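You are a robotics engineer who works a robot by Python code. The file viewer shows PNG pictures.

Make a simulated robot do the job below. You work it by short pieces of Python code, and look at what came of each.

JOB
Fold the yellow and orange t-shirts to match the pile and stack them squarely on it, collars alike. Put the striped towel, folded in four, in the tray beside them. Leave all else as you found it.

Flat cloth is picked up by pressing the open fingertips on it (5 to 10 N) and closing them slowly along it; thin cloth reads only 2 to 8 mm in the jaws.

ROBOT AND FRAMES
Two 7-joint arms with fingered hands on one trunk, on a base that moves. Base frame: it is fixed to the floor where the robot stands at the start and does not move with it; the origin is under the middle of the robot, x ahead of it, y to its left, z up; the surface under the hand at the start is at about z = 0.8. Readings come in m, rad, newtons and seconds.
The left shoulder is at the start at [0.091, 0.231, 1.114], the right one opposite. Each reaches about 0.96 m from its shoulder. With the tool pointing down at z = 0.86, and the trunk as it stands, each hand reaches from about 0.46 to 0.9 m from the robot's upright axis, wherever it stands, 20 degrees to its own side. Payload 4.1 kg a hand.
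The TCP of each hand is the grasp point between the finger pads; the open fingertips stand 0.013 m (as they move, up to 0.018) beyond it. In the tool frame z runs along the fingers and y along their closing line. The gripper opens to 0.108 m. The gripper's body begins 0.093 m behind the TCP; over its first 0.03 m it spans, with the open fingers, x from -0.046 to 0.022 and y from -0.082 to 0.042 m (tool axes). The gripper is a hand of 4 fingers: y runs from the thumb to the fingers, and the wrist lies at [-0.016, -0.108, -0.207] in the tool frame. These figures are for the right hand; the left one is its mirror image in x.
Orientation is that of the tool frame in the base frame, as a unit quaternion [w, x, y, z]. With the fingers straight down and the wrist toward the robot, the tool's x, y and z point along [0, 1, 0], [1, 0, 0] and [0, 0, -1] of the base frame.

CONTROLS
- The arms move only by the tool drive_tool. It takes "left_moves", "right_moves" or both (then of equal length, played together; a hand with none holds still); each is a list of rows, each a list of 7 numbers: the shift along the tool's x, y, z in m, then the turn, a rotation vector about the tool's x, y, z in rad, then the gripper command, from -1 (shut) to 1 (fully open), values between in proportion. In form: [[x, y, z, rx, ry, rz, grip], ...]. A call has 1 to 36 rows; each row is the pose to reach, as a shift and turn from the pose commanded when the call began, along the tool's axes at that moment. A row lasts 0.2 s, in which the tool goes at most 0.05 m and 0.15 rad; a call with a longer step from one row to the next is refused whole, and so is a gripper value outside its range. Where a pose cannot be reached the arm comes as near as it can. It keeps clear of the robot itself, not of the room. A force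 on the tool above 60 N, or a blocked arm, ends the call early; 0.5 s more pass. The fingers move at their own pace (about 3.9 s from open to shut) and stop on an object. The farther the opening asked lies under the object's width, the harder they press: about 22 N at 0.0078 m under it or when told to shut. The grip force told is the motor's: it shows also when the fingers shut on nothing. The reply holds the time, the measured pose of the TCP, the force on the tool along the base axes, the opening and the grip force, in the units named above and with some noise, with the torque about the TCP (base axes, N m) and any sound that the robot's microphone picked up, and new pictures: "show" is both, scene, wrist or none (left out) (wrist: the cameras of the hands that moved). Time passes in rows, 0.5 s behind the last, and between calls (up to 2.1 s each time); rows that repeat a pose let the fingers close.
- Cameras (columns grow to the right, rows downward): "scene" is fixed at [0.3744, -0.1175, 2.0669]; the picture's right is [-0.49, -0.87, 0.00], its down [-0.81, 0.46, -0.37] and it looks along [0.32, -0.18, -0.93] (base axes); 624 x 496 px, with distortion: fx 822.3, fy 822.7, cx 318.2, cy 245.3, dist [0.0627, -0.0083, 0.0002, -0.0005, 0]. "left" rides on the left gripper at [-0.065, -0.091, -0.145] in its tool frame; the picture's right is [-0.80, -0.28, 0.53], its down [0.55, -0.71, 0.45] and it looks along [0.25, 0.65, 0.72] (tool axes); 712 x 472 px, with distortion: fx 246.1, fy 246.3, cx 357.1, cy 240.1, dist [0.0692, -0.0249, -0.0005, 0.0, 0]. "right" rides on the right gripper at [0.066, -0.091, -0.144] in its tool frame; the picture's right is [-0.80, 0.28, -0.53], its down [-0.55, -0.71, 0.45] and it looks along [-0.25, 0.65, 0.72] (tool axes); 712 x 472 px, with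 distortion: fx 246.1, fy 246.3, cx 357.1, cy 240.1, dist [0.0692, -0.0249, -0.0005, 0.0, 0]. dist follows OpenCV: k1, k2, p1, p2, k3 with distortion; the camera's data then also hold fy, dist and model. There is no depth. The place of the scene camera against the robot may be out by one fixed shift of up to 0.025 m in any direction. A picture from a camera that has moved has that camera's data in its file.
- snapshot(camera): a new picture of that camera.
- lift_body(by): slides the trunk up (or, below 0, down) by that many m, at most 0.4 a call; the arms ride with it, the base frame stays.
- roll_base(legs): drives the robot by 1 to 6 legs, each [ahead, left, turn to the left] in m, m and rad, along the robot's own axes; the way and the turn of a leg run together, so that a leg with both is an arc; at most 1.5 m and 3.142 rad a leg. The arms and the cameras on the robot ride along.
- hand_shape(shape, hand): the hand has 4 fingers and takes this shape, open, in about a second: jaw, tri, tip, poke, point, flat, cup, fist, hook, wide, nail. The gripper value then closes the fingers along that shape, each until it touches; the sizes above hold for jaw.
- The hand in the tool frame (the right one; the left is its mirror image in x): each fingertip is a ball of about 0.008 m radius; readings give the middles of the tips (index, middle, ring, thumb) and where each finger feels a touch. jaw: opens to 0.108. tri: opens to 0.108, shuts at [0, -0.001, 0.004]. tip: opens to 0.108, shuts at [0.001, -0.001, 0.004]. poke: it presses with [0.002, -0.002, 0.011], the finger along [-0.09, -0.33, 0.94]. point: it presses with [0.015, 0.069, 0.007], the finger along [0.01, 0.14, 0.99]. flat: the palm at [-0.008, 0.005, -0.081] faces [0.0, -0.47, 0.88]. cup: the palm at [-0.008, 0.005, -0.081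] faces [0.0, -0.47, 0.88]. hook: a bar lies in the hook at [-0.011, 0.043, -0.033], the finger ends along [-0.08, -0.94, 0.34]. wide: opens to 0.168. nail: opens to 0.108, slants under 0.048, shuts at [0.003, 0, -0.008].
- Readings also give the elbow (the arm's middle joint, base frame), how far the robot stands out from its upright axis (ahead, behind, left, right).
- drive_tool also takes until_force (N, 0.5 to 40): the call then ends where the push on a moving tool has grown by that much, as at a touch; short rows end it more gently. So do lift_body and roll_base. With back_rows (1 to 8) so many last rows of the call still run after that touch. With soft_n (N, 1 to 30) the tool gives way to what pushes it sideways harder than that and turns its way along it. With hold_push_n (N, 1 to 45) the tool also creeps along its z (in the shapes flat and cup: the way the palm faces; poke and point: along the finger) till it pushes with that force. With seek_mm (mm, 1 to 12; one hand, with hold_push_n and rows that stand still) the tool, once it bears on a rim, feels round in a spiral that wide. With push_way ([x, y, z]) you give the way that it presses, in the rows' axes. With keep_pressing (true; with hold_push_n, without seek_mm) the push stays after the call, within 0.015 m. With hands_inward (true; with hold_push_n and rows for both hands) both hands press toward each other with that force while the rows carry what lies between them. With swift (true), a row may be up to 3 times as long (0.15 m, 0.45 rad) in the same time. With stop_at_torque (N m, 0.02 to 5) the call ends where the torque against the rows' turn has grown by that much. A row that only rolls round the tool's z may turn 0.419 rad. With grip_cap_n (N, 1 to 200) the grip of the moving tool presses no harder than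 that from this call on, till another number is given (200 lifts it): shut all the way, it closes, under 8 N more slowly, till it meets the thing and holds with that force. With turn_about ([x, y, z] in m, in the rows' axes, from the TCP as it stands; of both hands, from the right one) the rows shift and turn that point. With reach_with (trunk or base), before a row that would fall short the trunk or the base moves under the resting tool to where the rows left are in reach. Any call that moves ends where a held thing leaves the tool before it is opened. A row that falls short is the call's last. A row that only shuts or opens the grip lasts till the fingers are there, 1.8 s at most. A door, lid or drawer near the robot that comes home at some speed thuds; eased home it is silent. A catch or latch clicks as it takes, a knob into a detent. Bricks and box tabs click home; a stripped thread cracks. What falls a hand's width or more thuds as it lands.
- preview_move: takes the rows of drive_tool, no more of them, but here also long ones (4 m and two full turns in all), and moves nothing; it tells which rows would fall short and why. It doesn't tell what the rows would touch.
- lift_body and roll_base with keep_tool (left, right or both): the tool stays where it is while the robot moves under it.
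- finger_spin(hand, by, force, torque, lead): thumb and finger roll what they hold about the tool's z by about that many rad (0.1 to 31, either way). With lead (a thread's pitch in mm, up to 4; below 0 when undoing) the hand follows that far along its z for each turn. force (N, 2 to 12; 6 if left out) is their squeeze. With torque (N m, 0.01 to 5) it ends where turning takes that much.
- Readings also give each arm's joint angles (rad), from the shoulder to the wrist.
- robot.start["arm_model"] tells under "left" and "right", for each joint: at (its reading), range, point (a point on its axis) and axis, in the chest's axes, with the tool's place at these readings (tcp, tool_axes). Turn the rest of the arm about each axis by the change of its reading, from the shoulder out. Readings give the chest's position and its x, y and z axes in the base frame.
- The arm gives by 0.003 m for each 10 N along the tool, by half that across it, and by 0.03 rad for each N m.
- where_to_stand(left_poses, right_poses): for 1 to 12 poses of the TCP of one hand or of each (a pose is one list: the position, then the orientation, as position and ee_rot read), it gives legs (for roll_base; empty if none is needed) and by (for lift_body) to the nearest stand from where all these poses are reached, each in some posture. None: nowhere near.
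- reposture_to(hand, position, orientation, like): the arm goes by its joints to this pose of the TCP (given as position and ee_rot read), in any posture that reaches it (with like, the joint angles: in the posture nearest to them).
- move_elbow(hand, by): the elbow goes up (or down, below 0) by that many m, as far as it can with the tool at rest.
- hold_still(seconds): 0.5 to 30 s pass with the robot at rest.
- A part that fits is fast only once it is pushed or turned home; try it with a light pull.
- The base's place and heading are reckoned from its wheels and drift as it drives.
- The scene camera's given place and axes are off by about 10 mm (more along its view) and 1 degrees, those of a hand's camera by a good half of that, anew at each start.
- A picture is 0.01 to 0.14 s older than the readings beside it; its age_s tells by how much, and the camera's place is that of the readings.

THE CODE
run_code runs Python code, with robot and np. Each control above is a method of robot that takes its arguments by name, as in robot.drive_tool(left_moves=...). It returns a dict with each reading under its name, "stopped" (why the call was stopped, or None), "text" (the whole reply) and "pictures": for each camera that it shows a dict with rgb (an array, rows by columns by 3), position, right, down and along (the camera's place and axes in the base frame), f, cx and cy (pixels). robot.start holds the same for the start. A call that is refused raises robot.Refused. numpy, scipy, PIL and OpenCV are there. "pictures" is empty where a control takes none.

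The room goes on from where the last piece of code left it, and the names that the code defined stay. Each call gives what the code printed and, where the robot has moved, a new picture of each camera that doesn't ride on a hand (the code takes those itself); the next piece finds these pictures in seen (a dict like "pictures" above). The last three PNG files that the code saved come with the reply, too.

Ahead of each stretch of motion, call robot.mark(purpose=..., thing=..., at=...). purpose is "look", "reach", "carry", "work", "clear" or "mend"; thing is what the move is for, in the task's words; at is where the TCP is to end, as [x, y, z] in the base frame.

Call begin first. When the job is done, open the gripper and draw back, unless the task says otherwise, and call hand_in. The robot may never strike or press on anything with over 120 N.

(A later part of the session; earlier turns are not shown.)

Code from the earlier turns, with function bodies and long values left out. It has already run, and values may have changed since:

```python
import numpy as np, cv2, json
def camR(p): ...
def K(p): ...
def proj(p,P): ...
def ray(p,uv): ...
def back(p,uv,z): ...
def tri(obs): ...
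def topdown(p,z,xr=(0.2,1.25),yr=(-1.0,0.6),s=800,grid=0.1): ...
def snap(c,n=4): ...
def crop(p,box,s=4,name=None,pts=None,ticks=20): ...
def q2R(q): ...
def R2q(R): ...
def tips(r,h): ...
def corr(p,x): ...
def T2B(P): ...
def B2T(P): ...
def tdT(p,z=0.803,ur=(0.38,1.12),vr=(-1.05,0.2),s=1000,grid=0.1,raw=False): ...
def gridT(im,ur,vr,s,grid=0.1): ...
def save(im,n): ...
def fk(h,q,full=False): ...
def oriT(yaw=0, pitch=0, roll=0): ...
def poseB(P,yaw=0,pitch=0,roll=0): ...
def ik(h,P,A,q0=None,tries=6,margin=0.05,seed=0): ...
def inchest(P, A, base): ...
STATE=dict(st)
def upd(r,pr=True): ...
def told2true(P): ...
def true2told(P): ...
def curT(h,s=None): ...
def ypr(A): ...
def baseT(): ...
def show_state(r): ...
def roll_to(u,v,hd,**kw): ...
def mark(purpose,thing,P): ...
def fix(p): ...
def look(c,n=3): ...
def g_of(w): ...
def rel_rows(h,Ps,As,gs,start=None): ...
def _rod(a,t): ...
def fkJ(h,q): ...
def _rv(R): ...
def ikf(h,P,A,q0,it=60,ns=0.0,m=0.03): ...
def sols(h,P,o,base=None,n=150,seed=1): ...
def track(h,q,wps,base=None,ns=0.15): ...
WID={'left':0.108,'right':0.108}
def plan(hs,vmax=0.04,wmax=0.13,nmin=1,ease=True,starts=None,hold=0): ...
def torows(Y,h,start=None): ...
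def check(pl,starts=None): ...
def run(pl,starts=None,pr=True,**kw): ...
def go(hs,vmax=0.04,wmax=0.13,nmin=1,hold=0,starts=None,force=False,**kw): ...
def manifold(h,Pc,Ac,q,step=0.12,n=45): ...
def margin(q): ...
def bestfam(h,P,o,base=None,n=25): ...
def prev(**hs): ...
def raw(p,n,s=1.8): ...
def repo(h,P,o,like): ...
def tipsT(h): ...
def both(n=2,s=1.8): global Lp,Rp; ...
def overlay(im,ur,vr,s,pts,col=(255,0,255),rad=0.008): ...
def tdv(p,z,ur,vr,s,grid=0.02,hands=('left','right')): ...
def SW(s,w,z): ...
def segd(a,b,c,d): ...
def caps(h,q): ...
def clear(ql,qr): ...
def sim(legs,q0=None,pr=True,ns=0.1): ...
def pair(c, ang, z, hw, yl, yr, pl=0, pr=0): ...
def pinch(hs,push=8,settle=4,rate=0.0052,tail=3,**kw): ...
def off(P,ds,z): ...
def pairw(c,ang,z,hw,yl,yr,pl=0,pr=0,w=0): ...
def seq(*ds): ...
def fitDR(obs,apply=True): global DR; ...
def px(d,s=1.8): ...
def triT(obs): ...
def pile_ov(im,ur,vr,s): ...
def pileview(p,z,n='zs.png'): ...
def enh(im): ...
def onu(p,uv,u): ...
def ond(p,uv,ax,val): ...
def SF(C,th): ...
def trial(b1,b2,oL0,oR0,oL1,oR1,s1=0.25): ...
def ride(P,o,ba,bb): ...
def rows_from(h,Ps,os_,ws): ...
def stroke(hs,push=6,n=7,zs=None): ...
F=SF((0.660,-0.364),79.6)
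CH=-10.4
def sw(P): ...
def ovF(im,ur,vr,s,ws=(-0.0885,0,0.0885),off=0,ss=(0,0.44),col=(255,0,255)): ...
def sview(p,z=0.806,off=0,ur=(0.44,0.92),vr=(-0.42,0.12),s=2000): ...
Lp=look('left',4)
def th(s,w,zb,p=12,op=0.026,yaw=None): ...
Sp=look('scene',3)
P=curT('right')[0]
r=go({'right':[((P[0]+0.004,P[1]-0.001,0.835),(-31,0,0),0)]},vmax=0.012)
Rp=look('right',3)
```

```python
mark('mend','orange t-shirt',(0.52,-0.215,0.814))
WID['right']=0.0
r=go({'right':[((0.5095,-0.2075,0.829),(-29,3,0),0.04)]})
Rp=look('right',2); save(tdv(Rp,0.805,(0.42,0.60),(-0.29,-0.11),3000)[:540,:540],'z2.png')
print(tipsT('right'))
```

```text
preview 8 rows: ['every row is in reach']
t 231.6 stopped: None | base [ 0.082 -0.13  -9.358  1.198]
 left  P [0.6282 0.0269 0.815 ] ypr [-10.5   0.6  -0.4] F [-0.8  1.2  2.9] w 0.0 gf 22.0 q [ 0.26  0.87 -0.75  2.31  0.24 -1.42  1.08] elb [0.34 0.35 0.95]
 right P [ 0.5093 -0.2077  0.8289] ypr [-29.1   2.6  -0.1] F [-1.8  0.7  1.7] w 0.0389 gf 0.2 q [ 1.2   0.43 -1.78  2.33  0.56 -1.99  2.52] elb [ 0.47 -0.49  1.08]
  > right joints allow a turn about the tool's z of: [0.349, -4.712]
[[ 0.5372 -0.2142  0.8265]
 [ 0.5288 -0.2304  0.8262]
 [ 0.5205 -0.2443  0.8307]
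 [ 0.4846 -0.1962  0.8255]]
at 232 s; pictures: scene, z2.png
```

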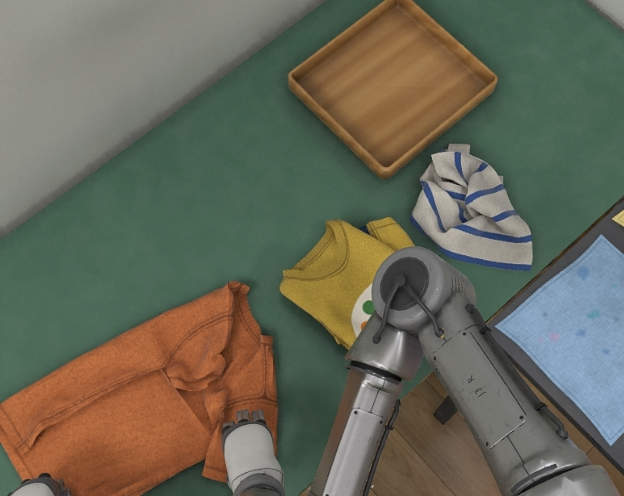

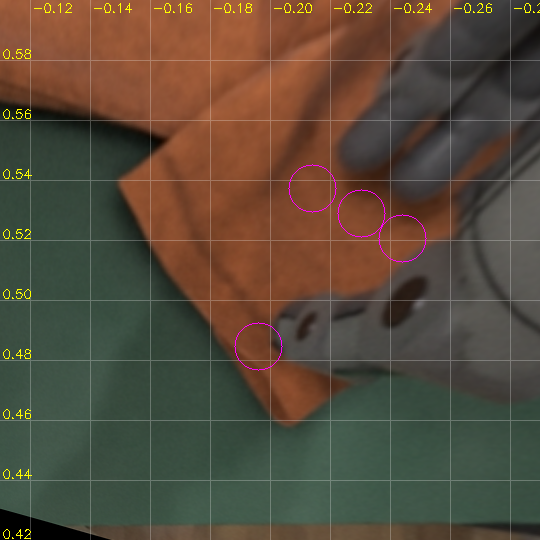

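```python
r=pinch({'right':(0.0145,1)},settle=4,push=9)
Rp=look('right',3); raw(Rp,'zr.png',1.8); print(STATE['right_fingertips'],sw(curT('left')[0]),sw(curT('right')[0]))
```

```text
t 235.5 stopped: None | base [ 0.082 -0.13  -9.358  1.198]
 left  P [0.6281 0.0268 0.8151] ypr [-10.5   0.5  -0.3] F [-0.4  1.6  2.3] w 0.0 gf 22.0 q [ 0.26  0.87 -0.75  2.31  0.24 -1.42  1.07] elb [0.34 0.35 0.95]
 right P [ 0.5257 -0.2163  0.8128] ypr [-29.1   3.4   0.3] F [-2.  -1.   9.3] w 0.0066 gf 22.3 q [ 1.19  0.45 -1.8   2.27  0.51 -1.92  2.49] elb [ 0.47 -0.5   1.08]
  > left_mean force: [-0.34, 1.18, 2.65]
  > right_mean force: [-1.15, -0.52, 9.89]
  > right joints allow a turn about the tool's z of: [0.524, -4.887]
[[0.0097, 0.0111, 0.0042], [-0.01, 0.0093, 0.0025], [-0.0275, 0.0057, 0.0003], [0.0018, -0.0022, 0.0002]] [ 0.3786 -0.1019] [ 0.121  -0.1587]
at 236 s; pictures: scene, zr.png
```

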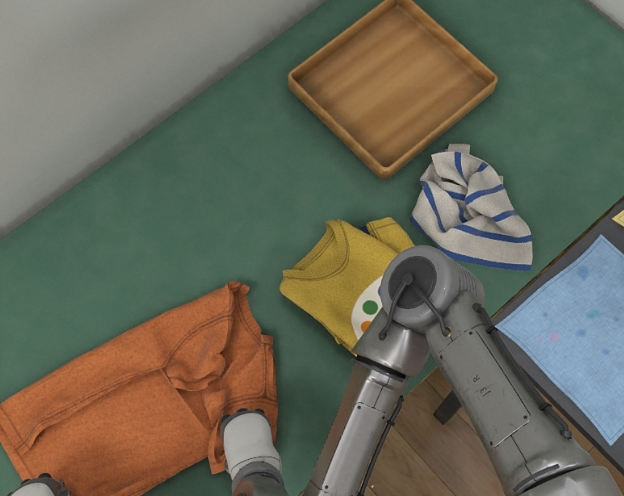

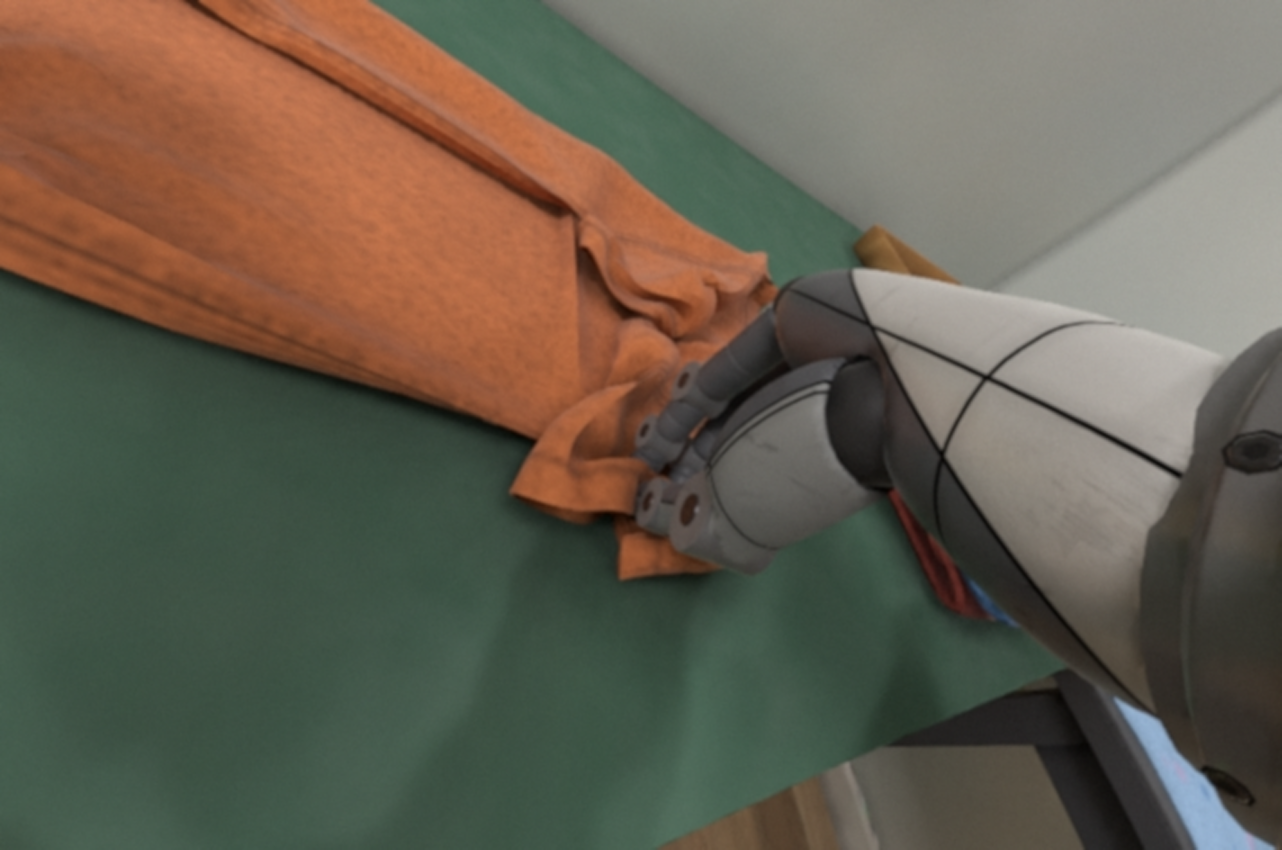

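```python
mark('work','orange t-shirt',F(0.114,-0.02,0.846))
hs={'left':[(F(0.384,-0.097,0.836),(CH,-5,0),0),(F(0.390,-0.080,0.852),(CH,-14,0),0),(F(0.392,-0.066,0.846),(CH,-20,0),0),(F(0.392,-0.066,0.831),(CH,-22,0),0)],
    'right':[(F(0.118,-0.140,0.856),(-24,-4,0),0),(F(0.115,-0.092,0.890),(-14,-14,0),0),(F(0.114,-0.045,0.876),(-5,-20,0),0),(F(0.114,-0.022,0.848),(0,-22,0),0)]}
r=go(hs,vmax=0.02)
both(2); Sp=look('scene',3); save(sview(Sp,0.81,off=0.004),'c1.png')
```

```text
preview 11 rows: ['every row is in reach']
t 238.3 stopped: None | base [ 0.082 -0.13  -9.358  1.196]
 left  P [0.6659 0.0337 0.8291] ypr [-10.7 -21.9  -0.2] F [-0.3  0.6 -0.3] w 0.0 gf 22.4 q [ 0.54  0.85 -0.67  2.09  0.82 -1.65  0.96] elb [0.43 0.32 0.99]
 right P [ 0.6588 -0.2475  0.8431] ypr [  0.3 -22.5   0.1] F [-0.6 -1.9  0.1] w 0.0013 gf 21.7 q [ 1.34  0.65 -1.55  1.87  1.1  -1.23  1.42] elb [ 0.47 -0.55  1.16]
  > left joints allow a turn about the tool's z of: [3.84, -1.92]
  > right joints allow a turn about the tool's z of: [2.269, -2.443]
at 238 s; pictures: scene, zl.png, zr.png, c1.png
```

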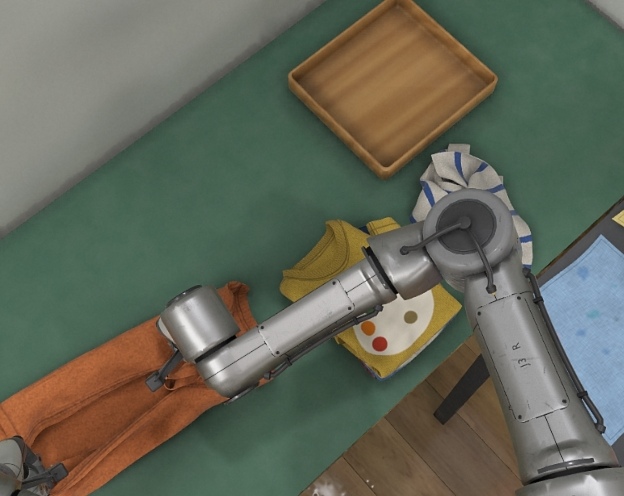

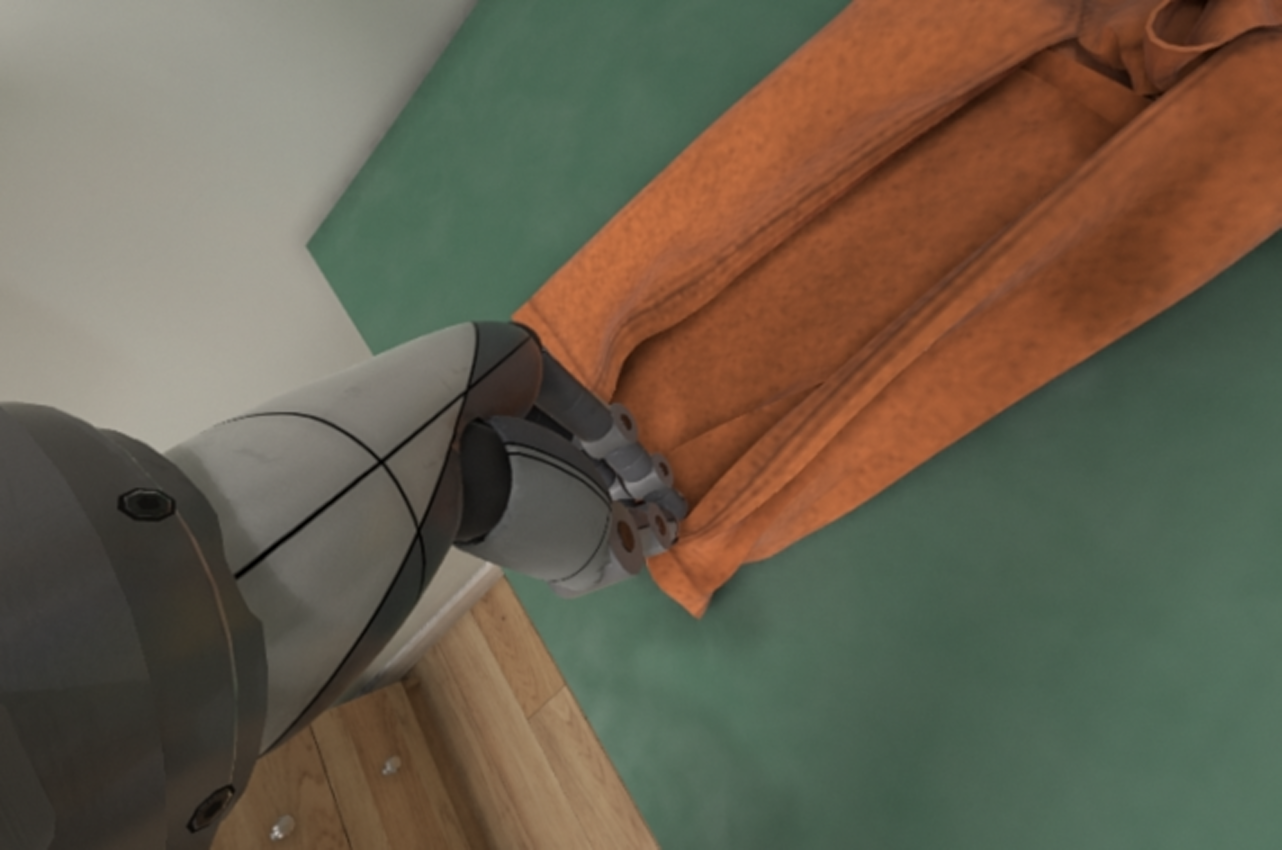

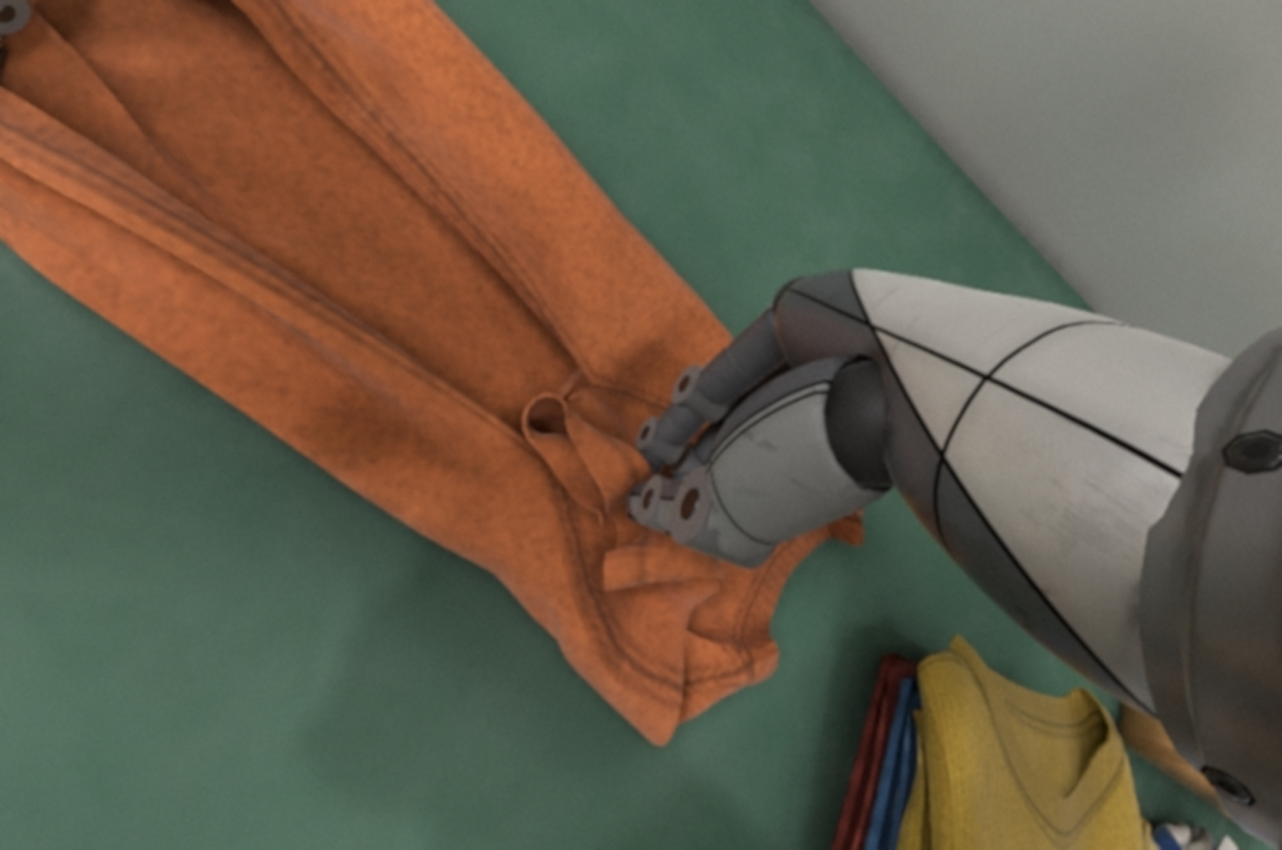

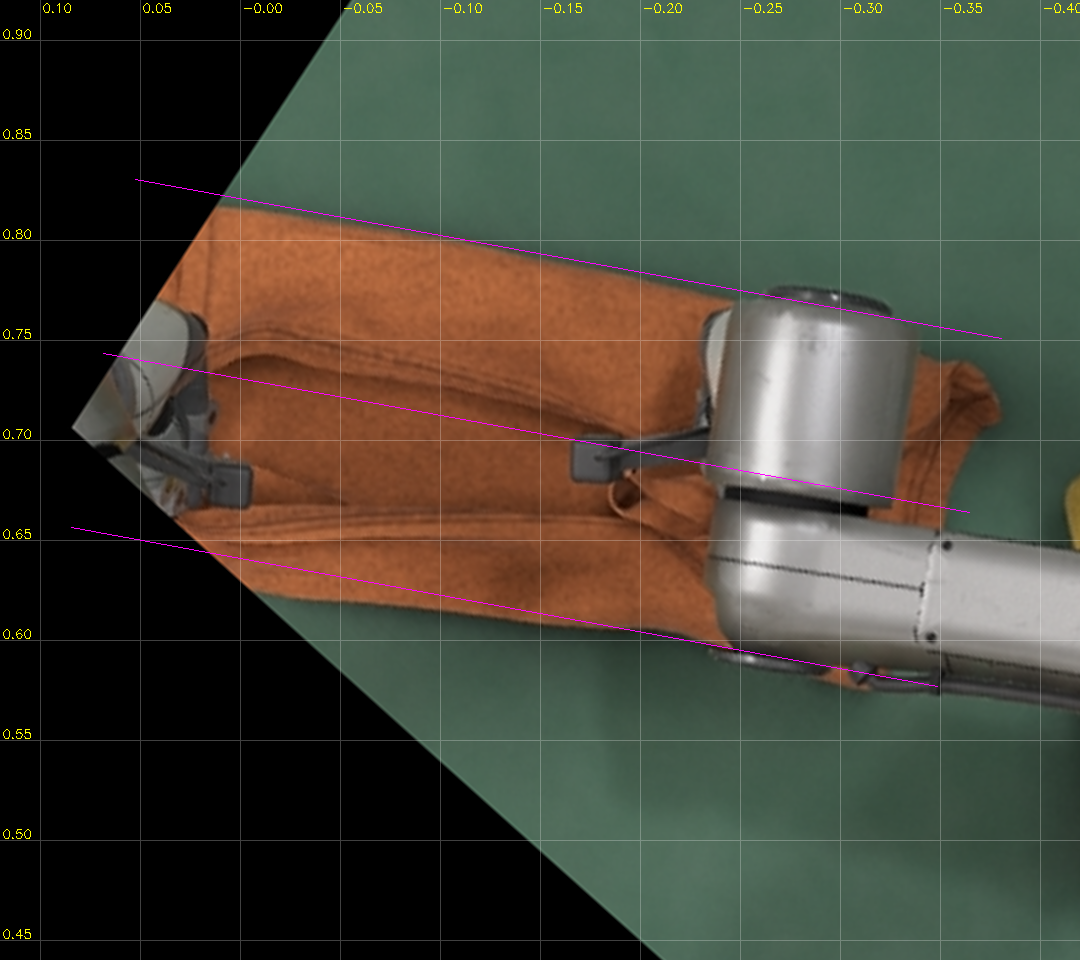

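```python
def wv(p,z,ur,vr,s=2600,off=0.004): return ovF(tdv(p,z,ur,vr,s),ur,vr,s,off=off)
a=wv(Lp,0.808,(0.56,0.80),(-0.16,0.09)); b=wv(Rp,0.812,(0.53,0.77),(-0.40,-0.15))
save(np.hstack([a[:620,:640],b[:620,:640]]),'z2.png')
```

```text
at 238 s; pictures: z2.png
```

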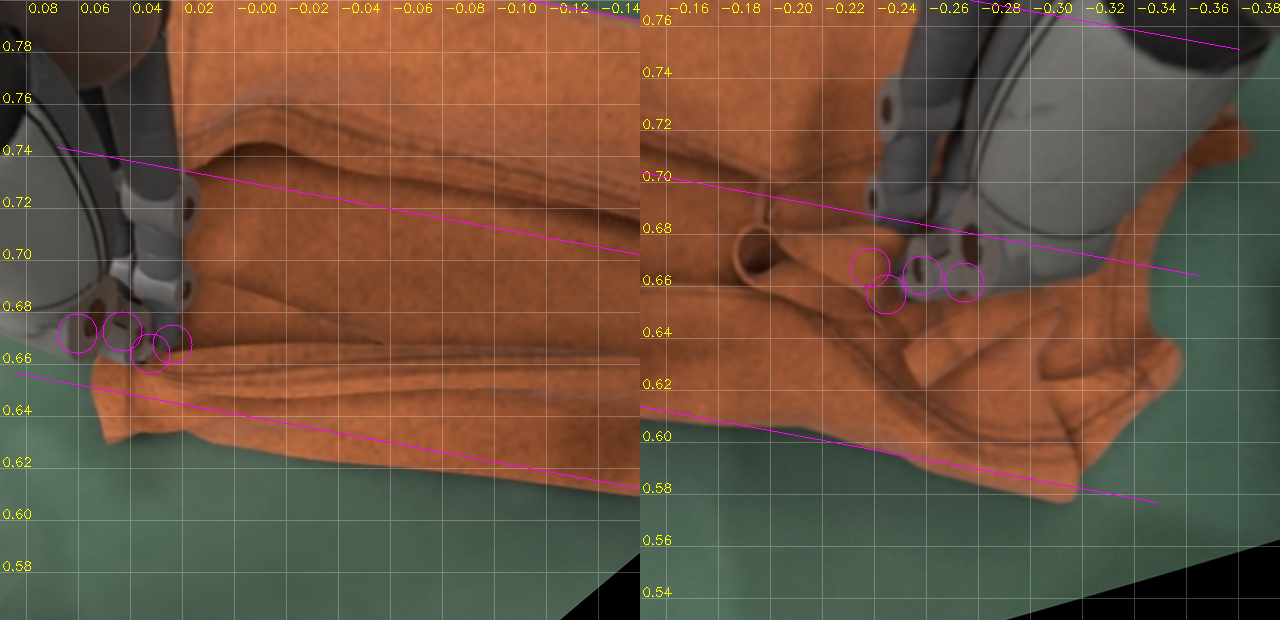

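```python
hs={'left':[(F(0.392,-0.052,0.834),(CH,-22,0),0),(F(0.392,-0.040,0.830),(CH,-20,0),0),(F(0.392,-0.037,0.830),(CH,-10,0),0.016),(F(0.392,-0.036,0.843),(CH,-4,0),0.026),(F(0.388,-0.055,0.864),(CH,-6,0),0.026),(F(0.382,-0.085,0.868),(CH,-10,0),0.024)],
    'right':[(F(0.114,-0.020,0.846),(0,-22,0),0),(F(0.114,-0.017,0.843),(0,-20,0),0),(F(0.114,-0.014,0.843),(0,-10,0),0.016),(F(0.114,-0.012,0.857),(0,-4,0),0.028),(F(0.112,-0.04,0.885),(0,-6,0),0.028),(F(0.108,-0.085,0.885),(0,-10,0),0.024)]}
r=go(hs,vmax=0.02)
both(3); Sp=look('scene',3)
a=wv(Lp,0.81,(0.56,0.80),(-0.16,0.09)); b=wv(Rp,0.82,(0.53,0.77),(-0.40,-0.15))
save(np.hstack([a[:620,:640],b[:620,:640]]),'z2.png')
```

```text
preview 12 rows: ['every row is in reach']
t 241.4 stopped: None | base [ 0.082 -0.13  -9.358  1.198]
 left  P [0.6451 0.0265 0.8684] ypr [-10.2 -10.1   0.2] F [ 1.   0.  -0.3] w 0.0241 gf 0.1 q [ 0.46  0.89 -0.66  2.31  0.62 -1.64  1.06] elb [0.41 0.34 0.99]
 right P [ 0.5956 -0.2431  0.8849] ypr [-0.5 -9.8 -0.1] F [-0.1 -0.3  0.7] w 0.0254 gf 0.0 q [ 1.31  0.75 -1.57  2.24  0.77 -1.39  1.74] elb [ 0.45 -0.59  1.17]
  > left joints allow a turn about the tool's z of: [4.189, -1.571]
  > right joints allow a turn about the tool's z of: [1.396, -4.363]
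at 241 s; pictures: scene, zl.png, zr.png, z2.png
```

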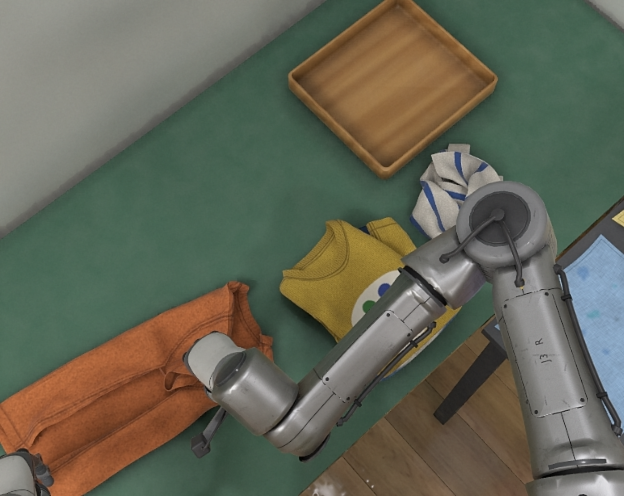

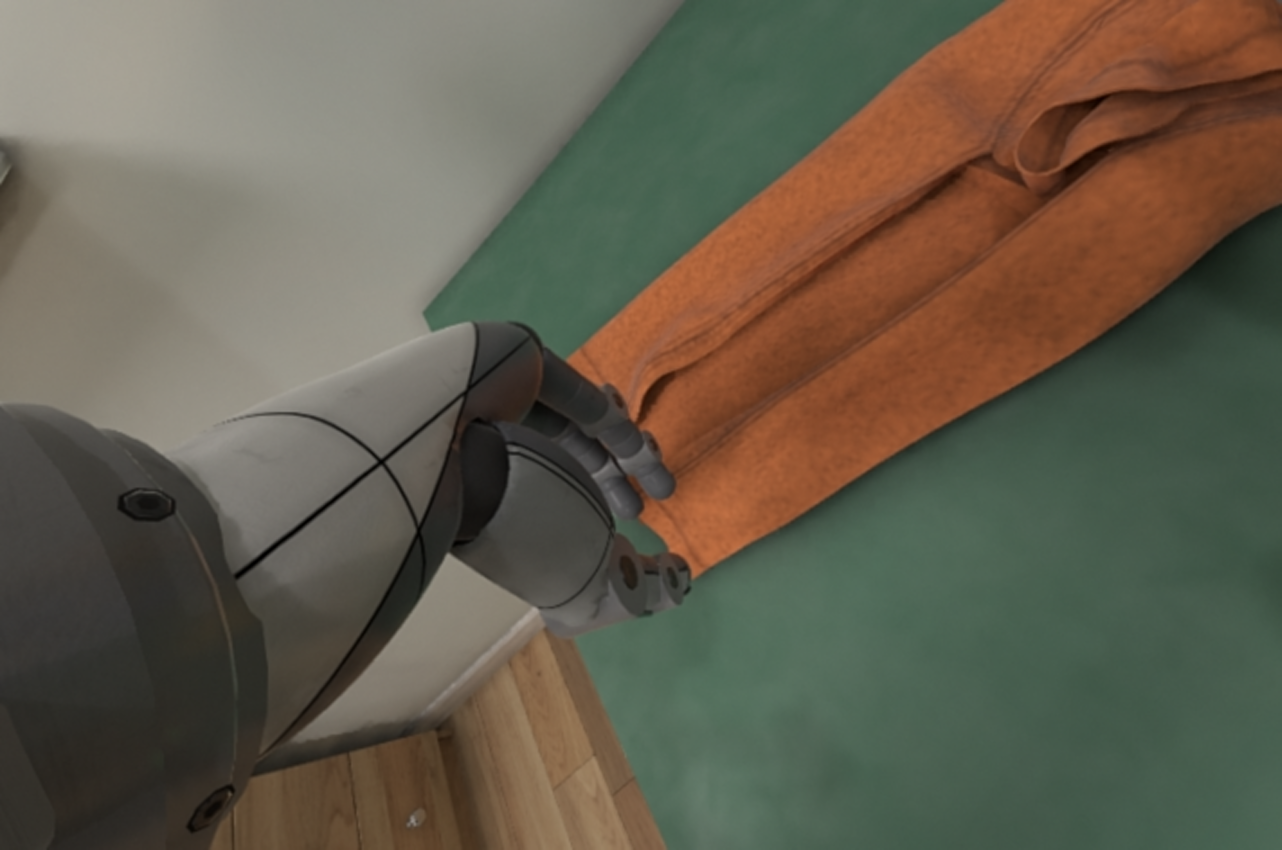

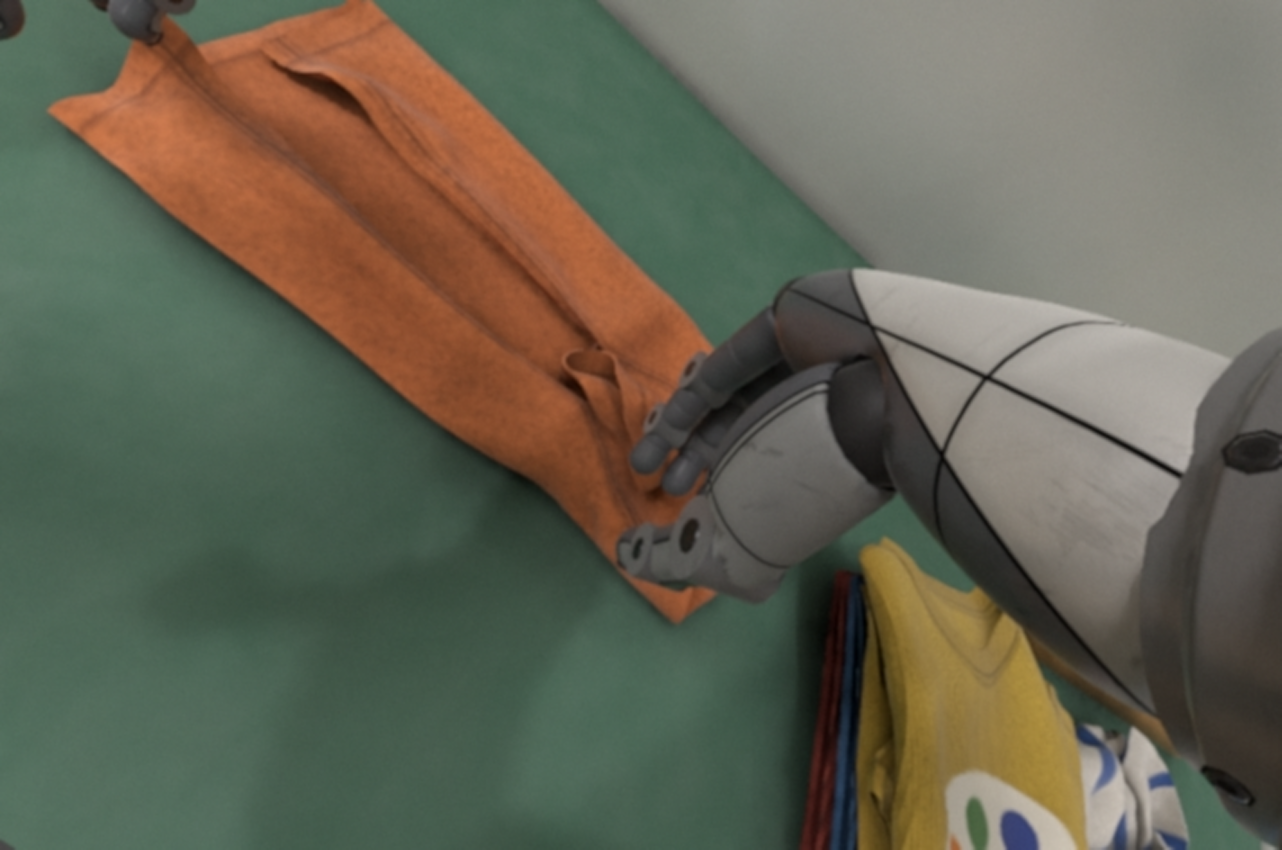

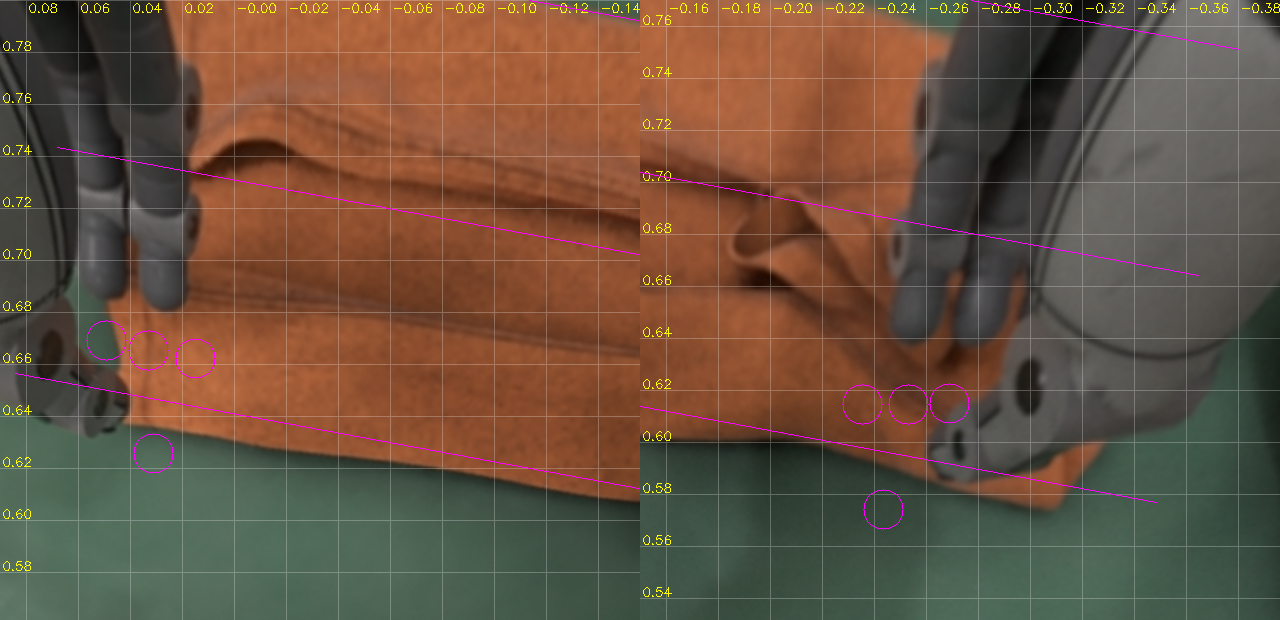

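```python
k=1/1.8
print('loop',triT([(Lp,(1016*k,165*k)),(Rp,(563*k,362*k))]))
print('far armpit',triT([(Lp,(995*k,155*k)),(Rp,(597*k,348*k))]))
crop(Rp,(280,160,420,360),5,'c1.png'); crop(Lp,(520,0,712,160),5,'c2.png'); crop(Rp,(0,0,220,130),5,'c3.png')
```

```text
loop (array([ 0.6724, -0.1867,  0.8275]), array([0.0049, 0.0049]))
far armpit (array([ 0.6943, -0.1983,  0.8188]), array([0.0008, 0.0008]))
at 241 s; pictures: c1.png, c2.png, c3.png
```

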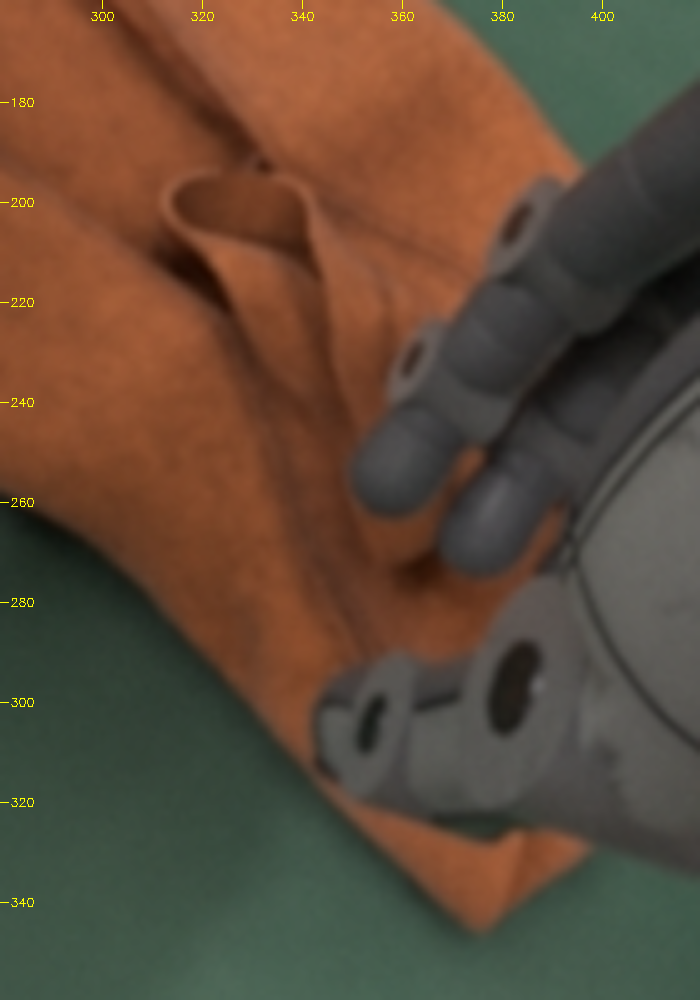

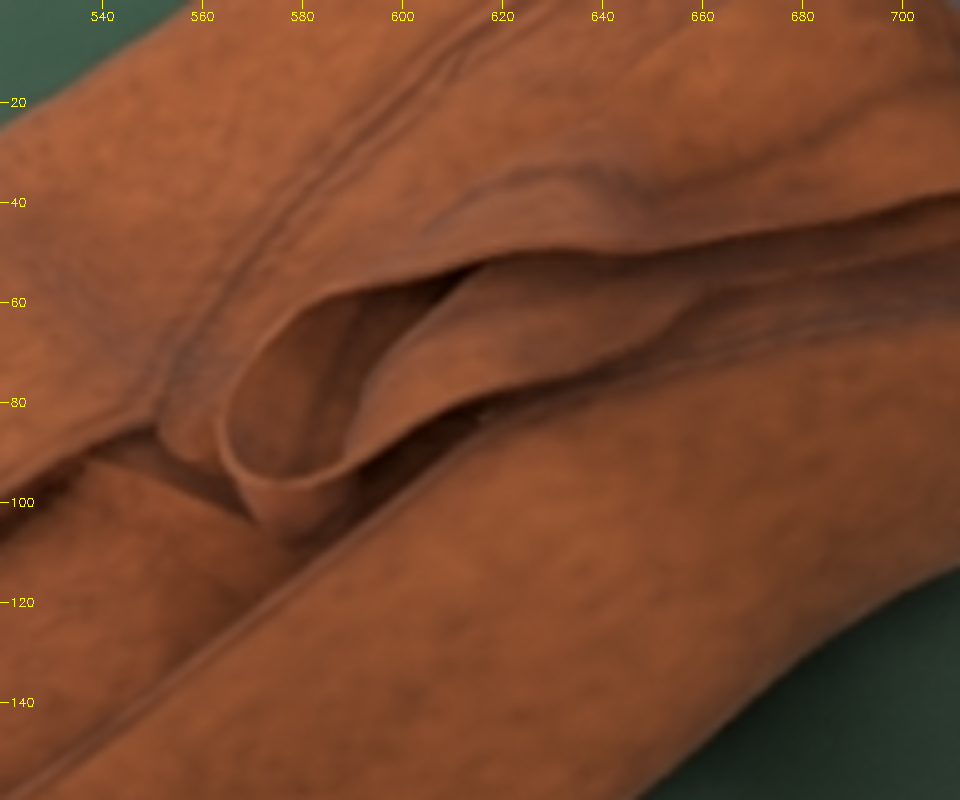

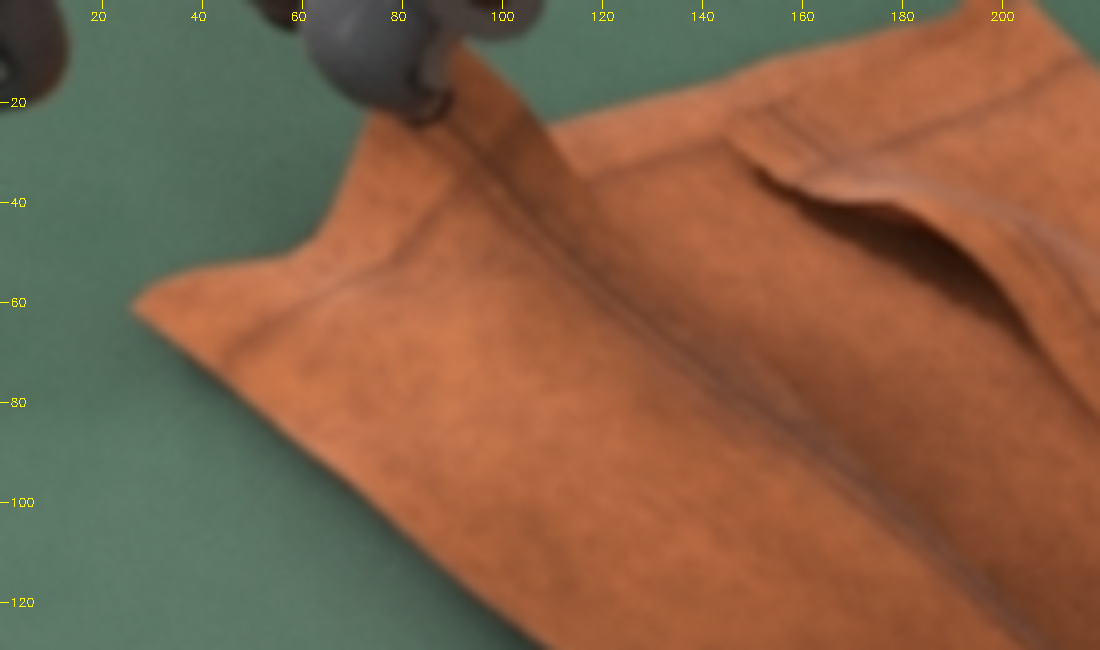

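```python
mark('work','orange t-shirt',F(0.112,0.035,0.845))
def fi(s,w,zb,p=-10,op=0.024,yaw=None):
    y=op/2+0.008; pr=np.radians(-p)
    return (F(s,w-y*np.cos(pr)+0.004*np.sin(pr),zb+0.008+y*np.sin(pr)+0.004*np.cos(pr)),(CH if yaw is None else yaw,p,0),op)
hs={'left':[fi(0.392,-0.082,0.826),fi(0.394,-0.072,0.8135),fi(0.394,-0.045,0.8125),fi(0.394,-0.02,0.8115),fi(0.394,-0.008,0.8115),fi(0.394,0.0,0.86,-4,yaw=-25)],
    'right':[fi(0.106,-0.084,0.838,yaw=-5),fi(0.107,-0.070,0.8245,yaw=-5),fi(0.109,-0.02,0.832,yaw=-5),fi(0.111,0.03,0.832,yaw=-5),fi(0.113,0.058,0.829,yaw=-5),fi(0.15,0.05,0.885,-4,yaw=12)]}
r=go(hs,vmax=0.02)
both(3); Sp=look('scene',3); save(sview(Sp,0.812,off=0.004),'c1.png')
```

```text
preview 15 rows: ['every row is in reach']
t 245.2 stopped: None | base [ 0.082 -0.13  -9.358  1.198]
 left  P [0.7119 0.0272 0.8734] ypr [-24.9  -4.    0.1] F [-0.3  0.4 -0.9] w 0.0241 gf 0.1 q [ 0.51  0.93 -0.64  2.14  0.7  -1.36  0.74] elb [0.42 0.34 1.01]
 right P [ 0.7169 -0.2196  0.8987] ypr [12.2 -4.2 -0.1] F [ 0.9 -1.4  0. ] w 0.0251 gf 0.1 q [ 1.38  0.66 -1.55  1.89  0.81 -1.1   1.37] elb [ 0.47 -0.55  1.18]
  > left joints allow a turn about the tool's z of: [3.84, -1.92]
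  > right joints allow a turn about the tool's z of: [2.094, -2.618]
at 245 s; pictures: scene, zl.png, zr.png, c1.png
```

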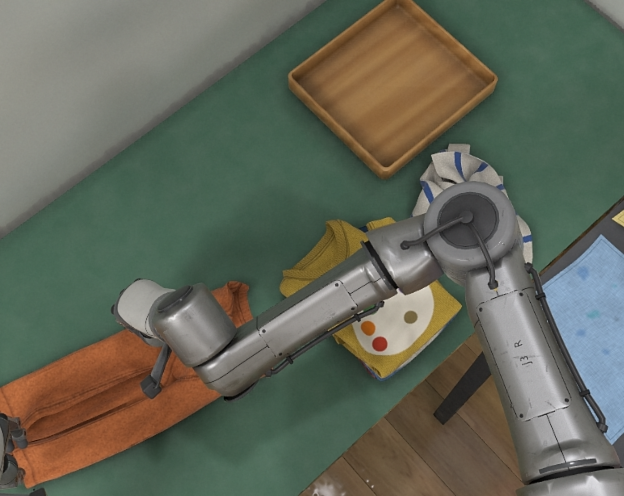

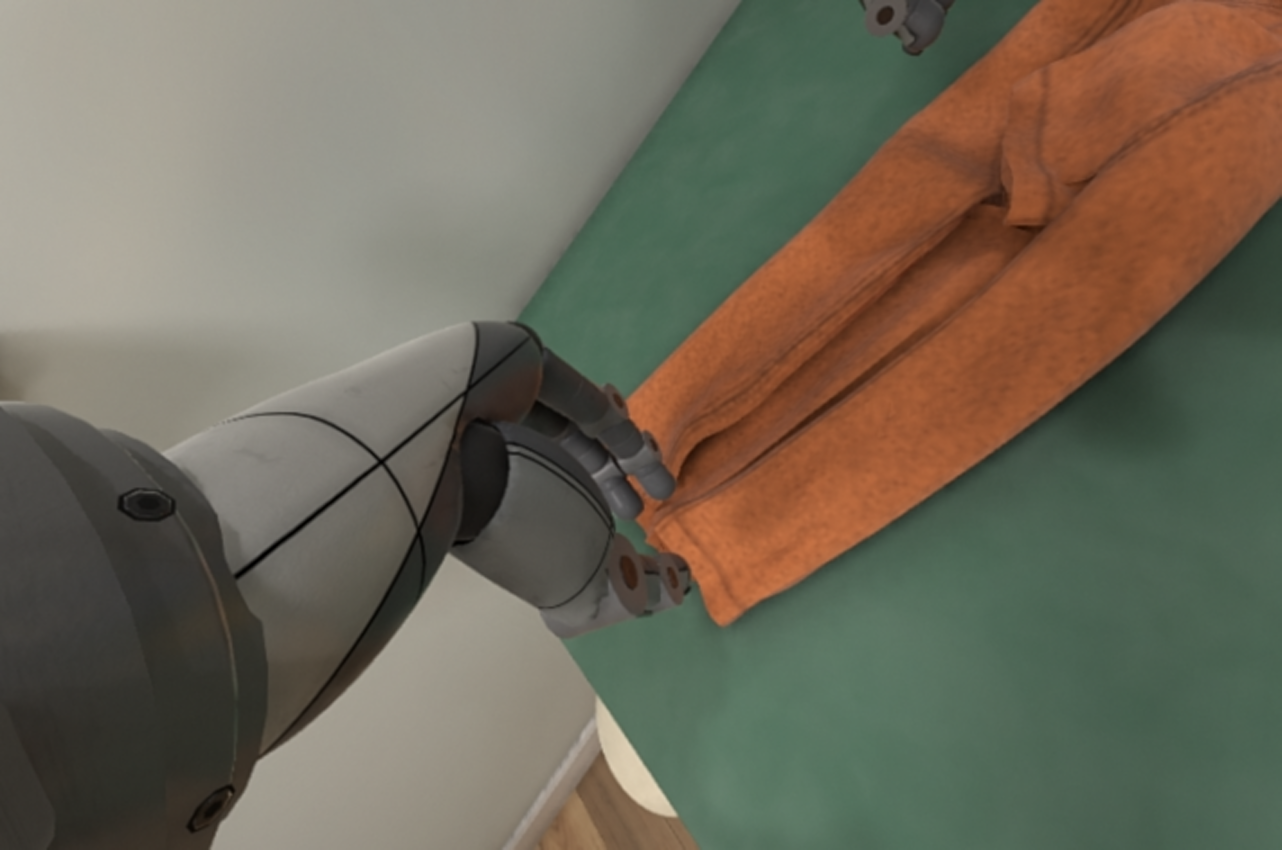

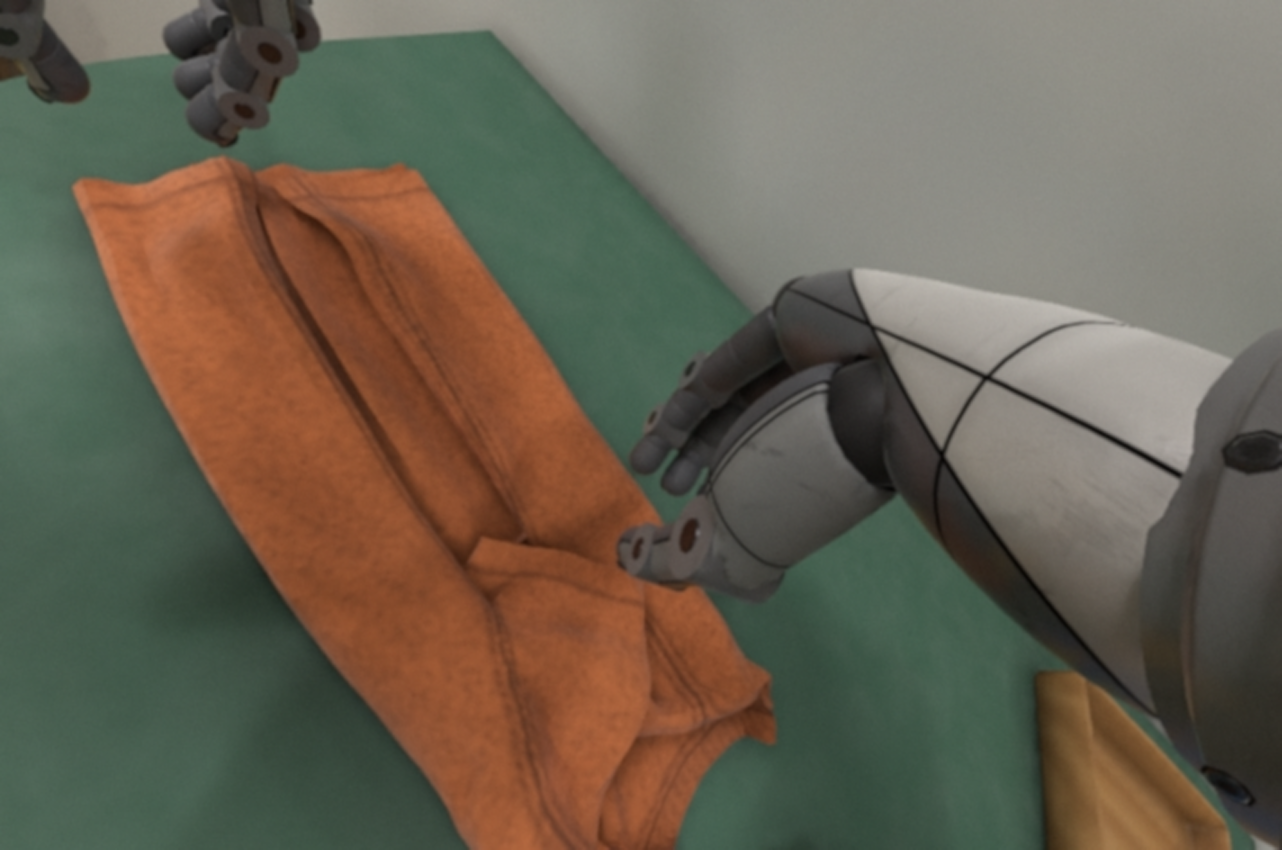

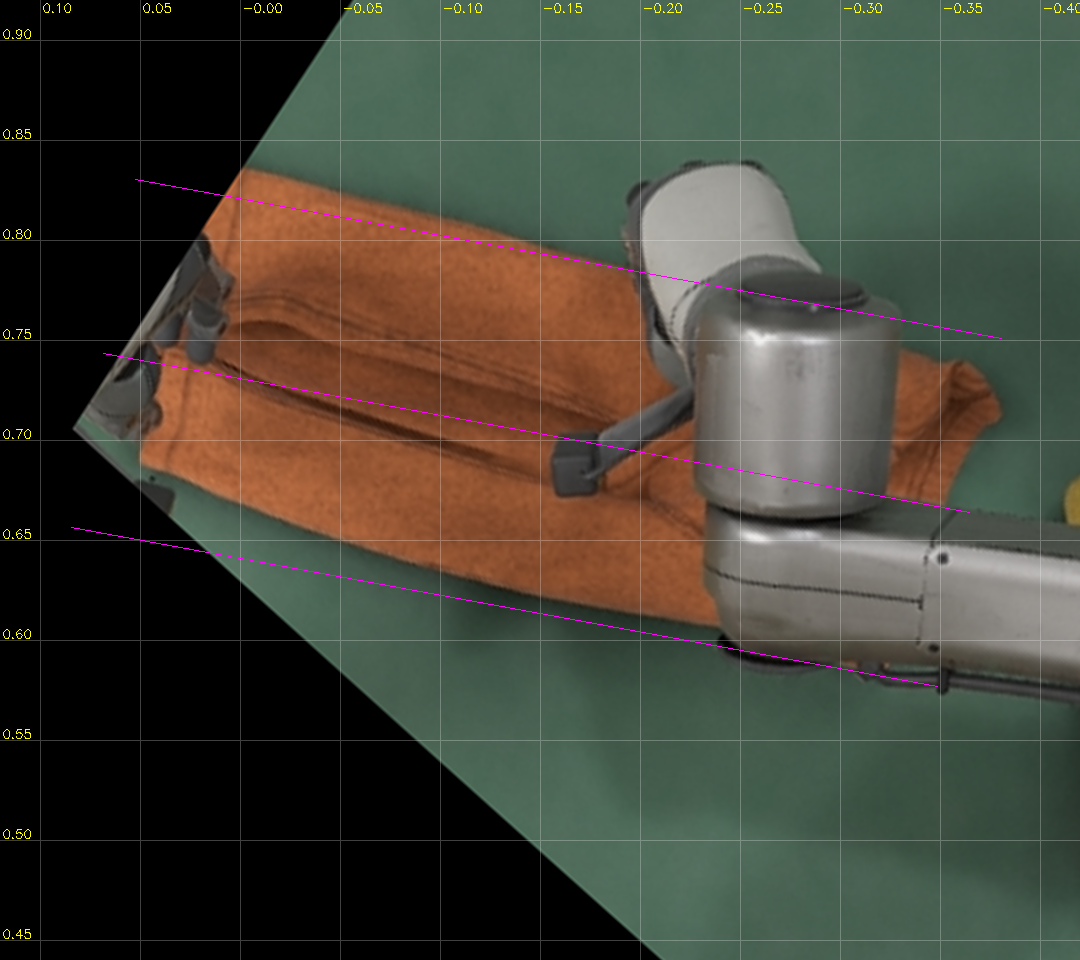

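```python
ur,vr=(0.58,0.88),(-0.40,0.10)
a=ovF(tdT(Lp,0.81,ur,vr,2400,0.02),ur,vr,2400,off=0.004); b=ovF(tdT(Rp,0.81,ur,vr,2400,0.02),ur,vr,2400,off=0.004)
save(a,'c1.png'); save(b,'c2.png')
print('near hem corner',triT([(Lp,(722*k,626*k)),(Rp,(76*k,182*k))]),'flap corner',triT([(Lp,(648*k,541*k)),(Rp,(225*k,157*k))]))
```

```text
near hem corner (array([0.6912, 0.0498, 0.8098]), array([0.0015, 0.0015])) flap corner (array([0.7499, 0.044 , 0.8121]), array([0.0004, 0.0004]))
at 245 s; pictures: c1.png, c2.png
```

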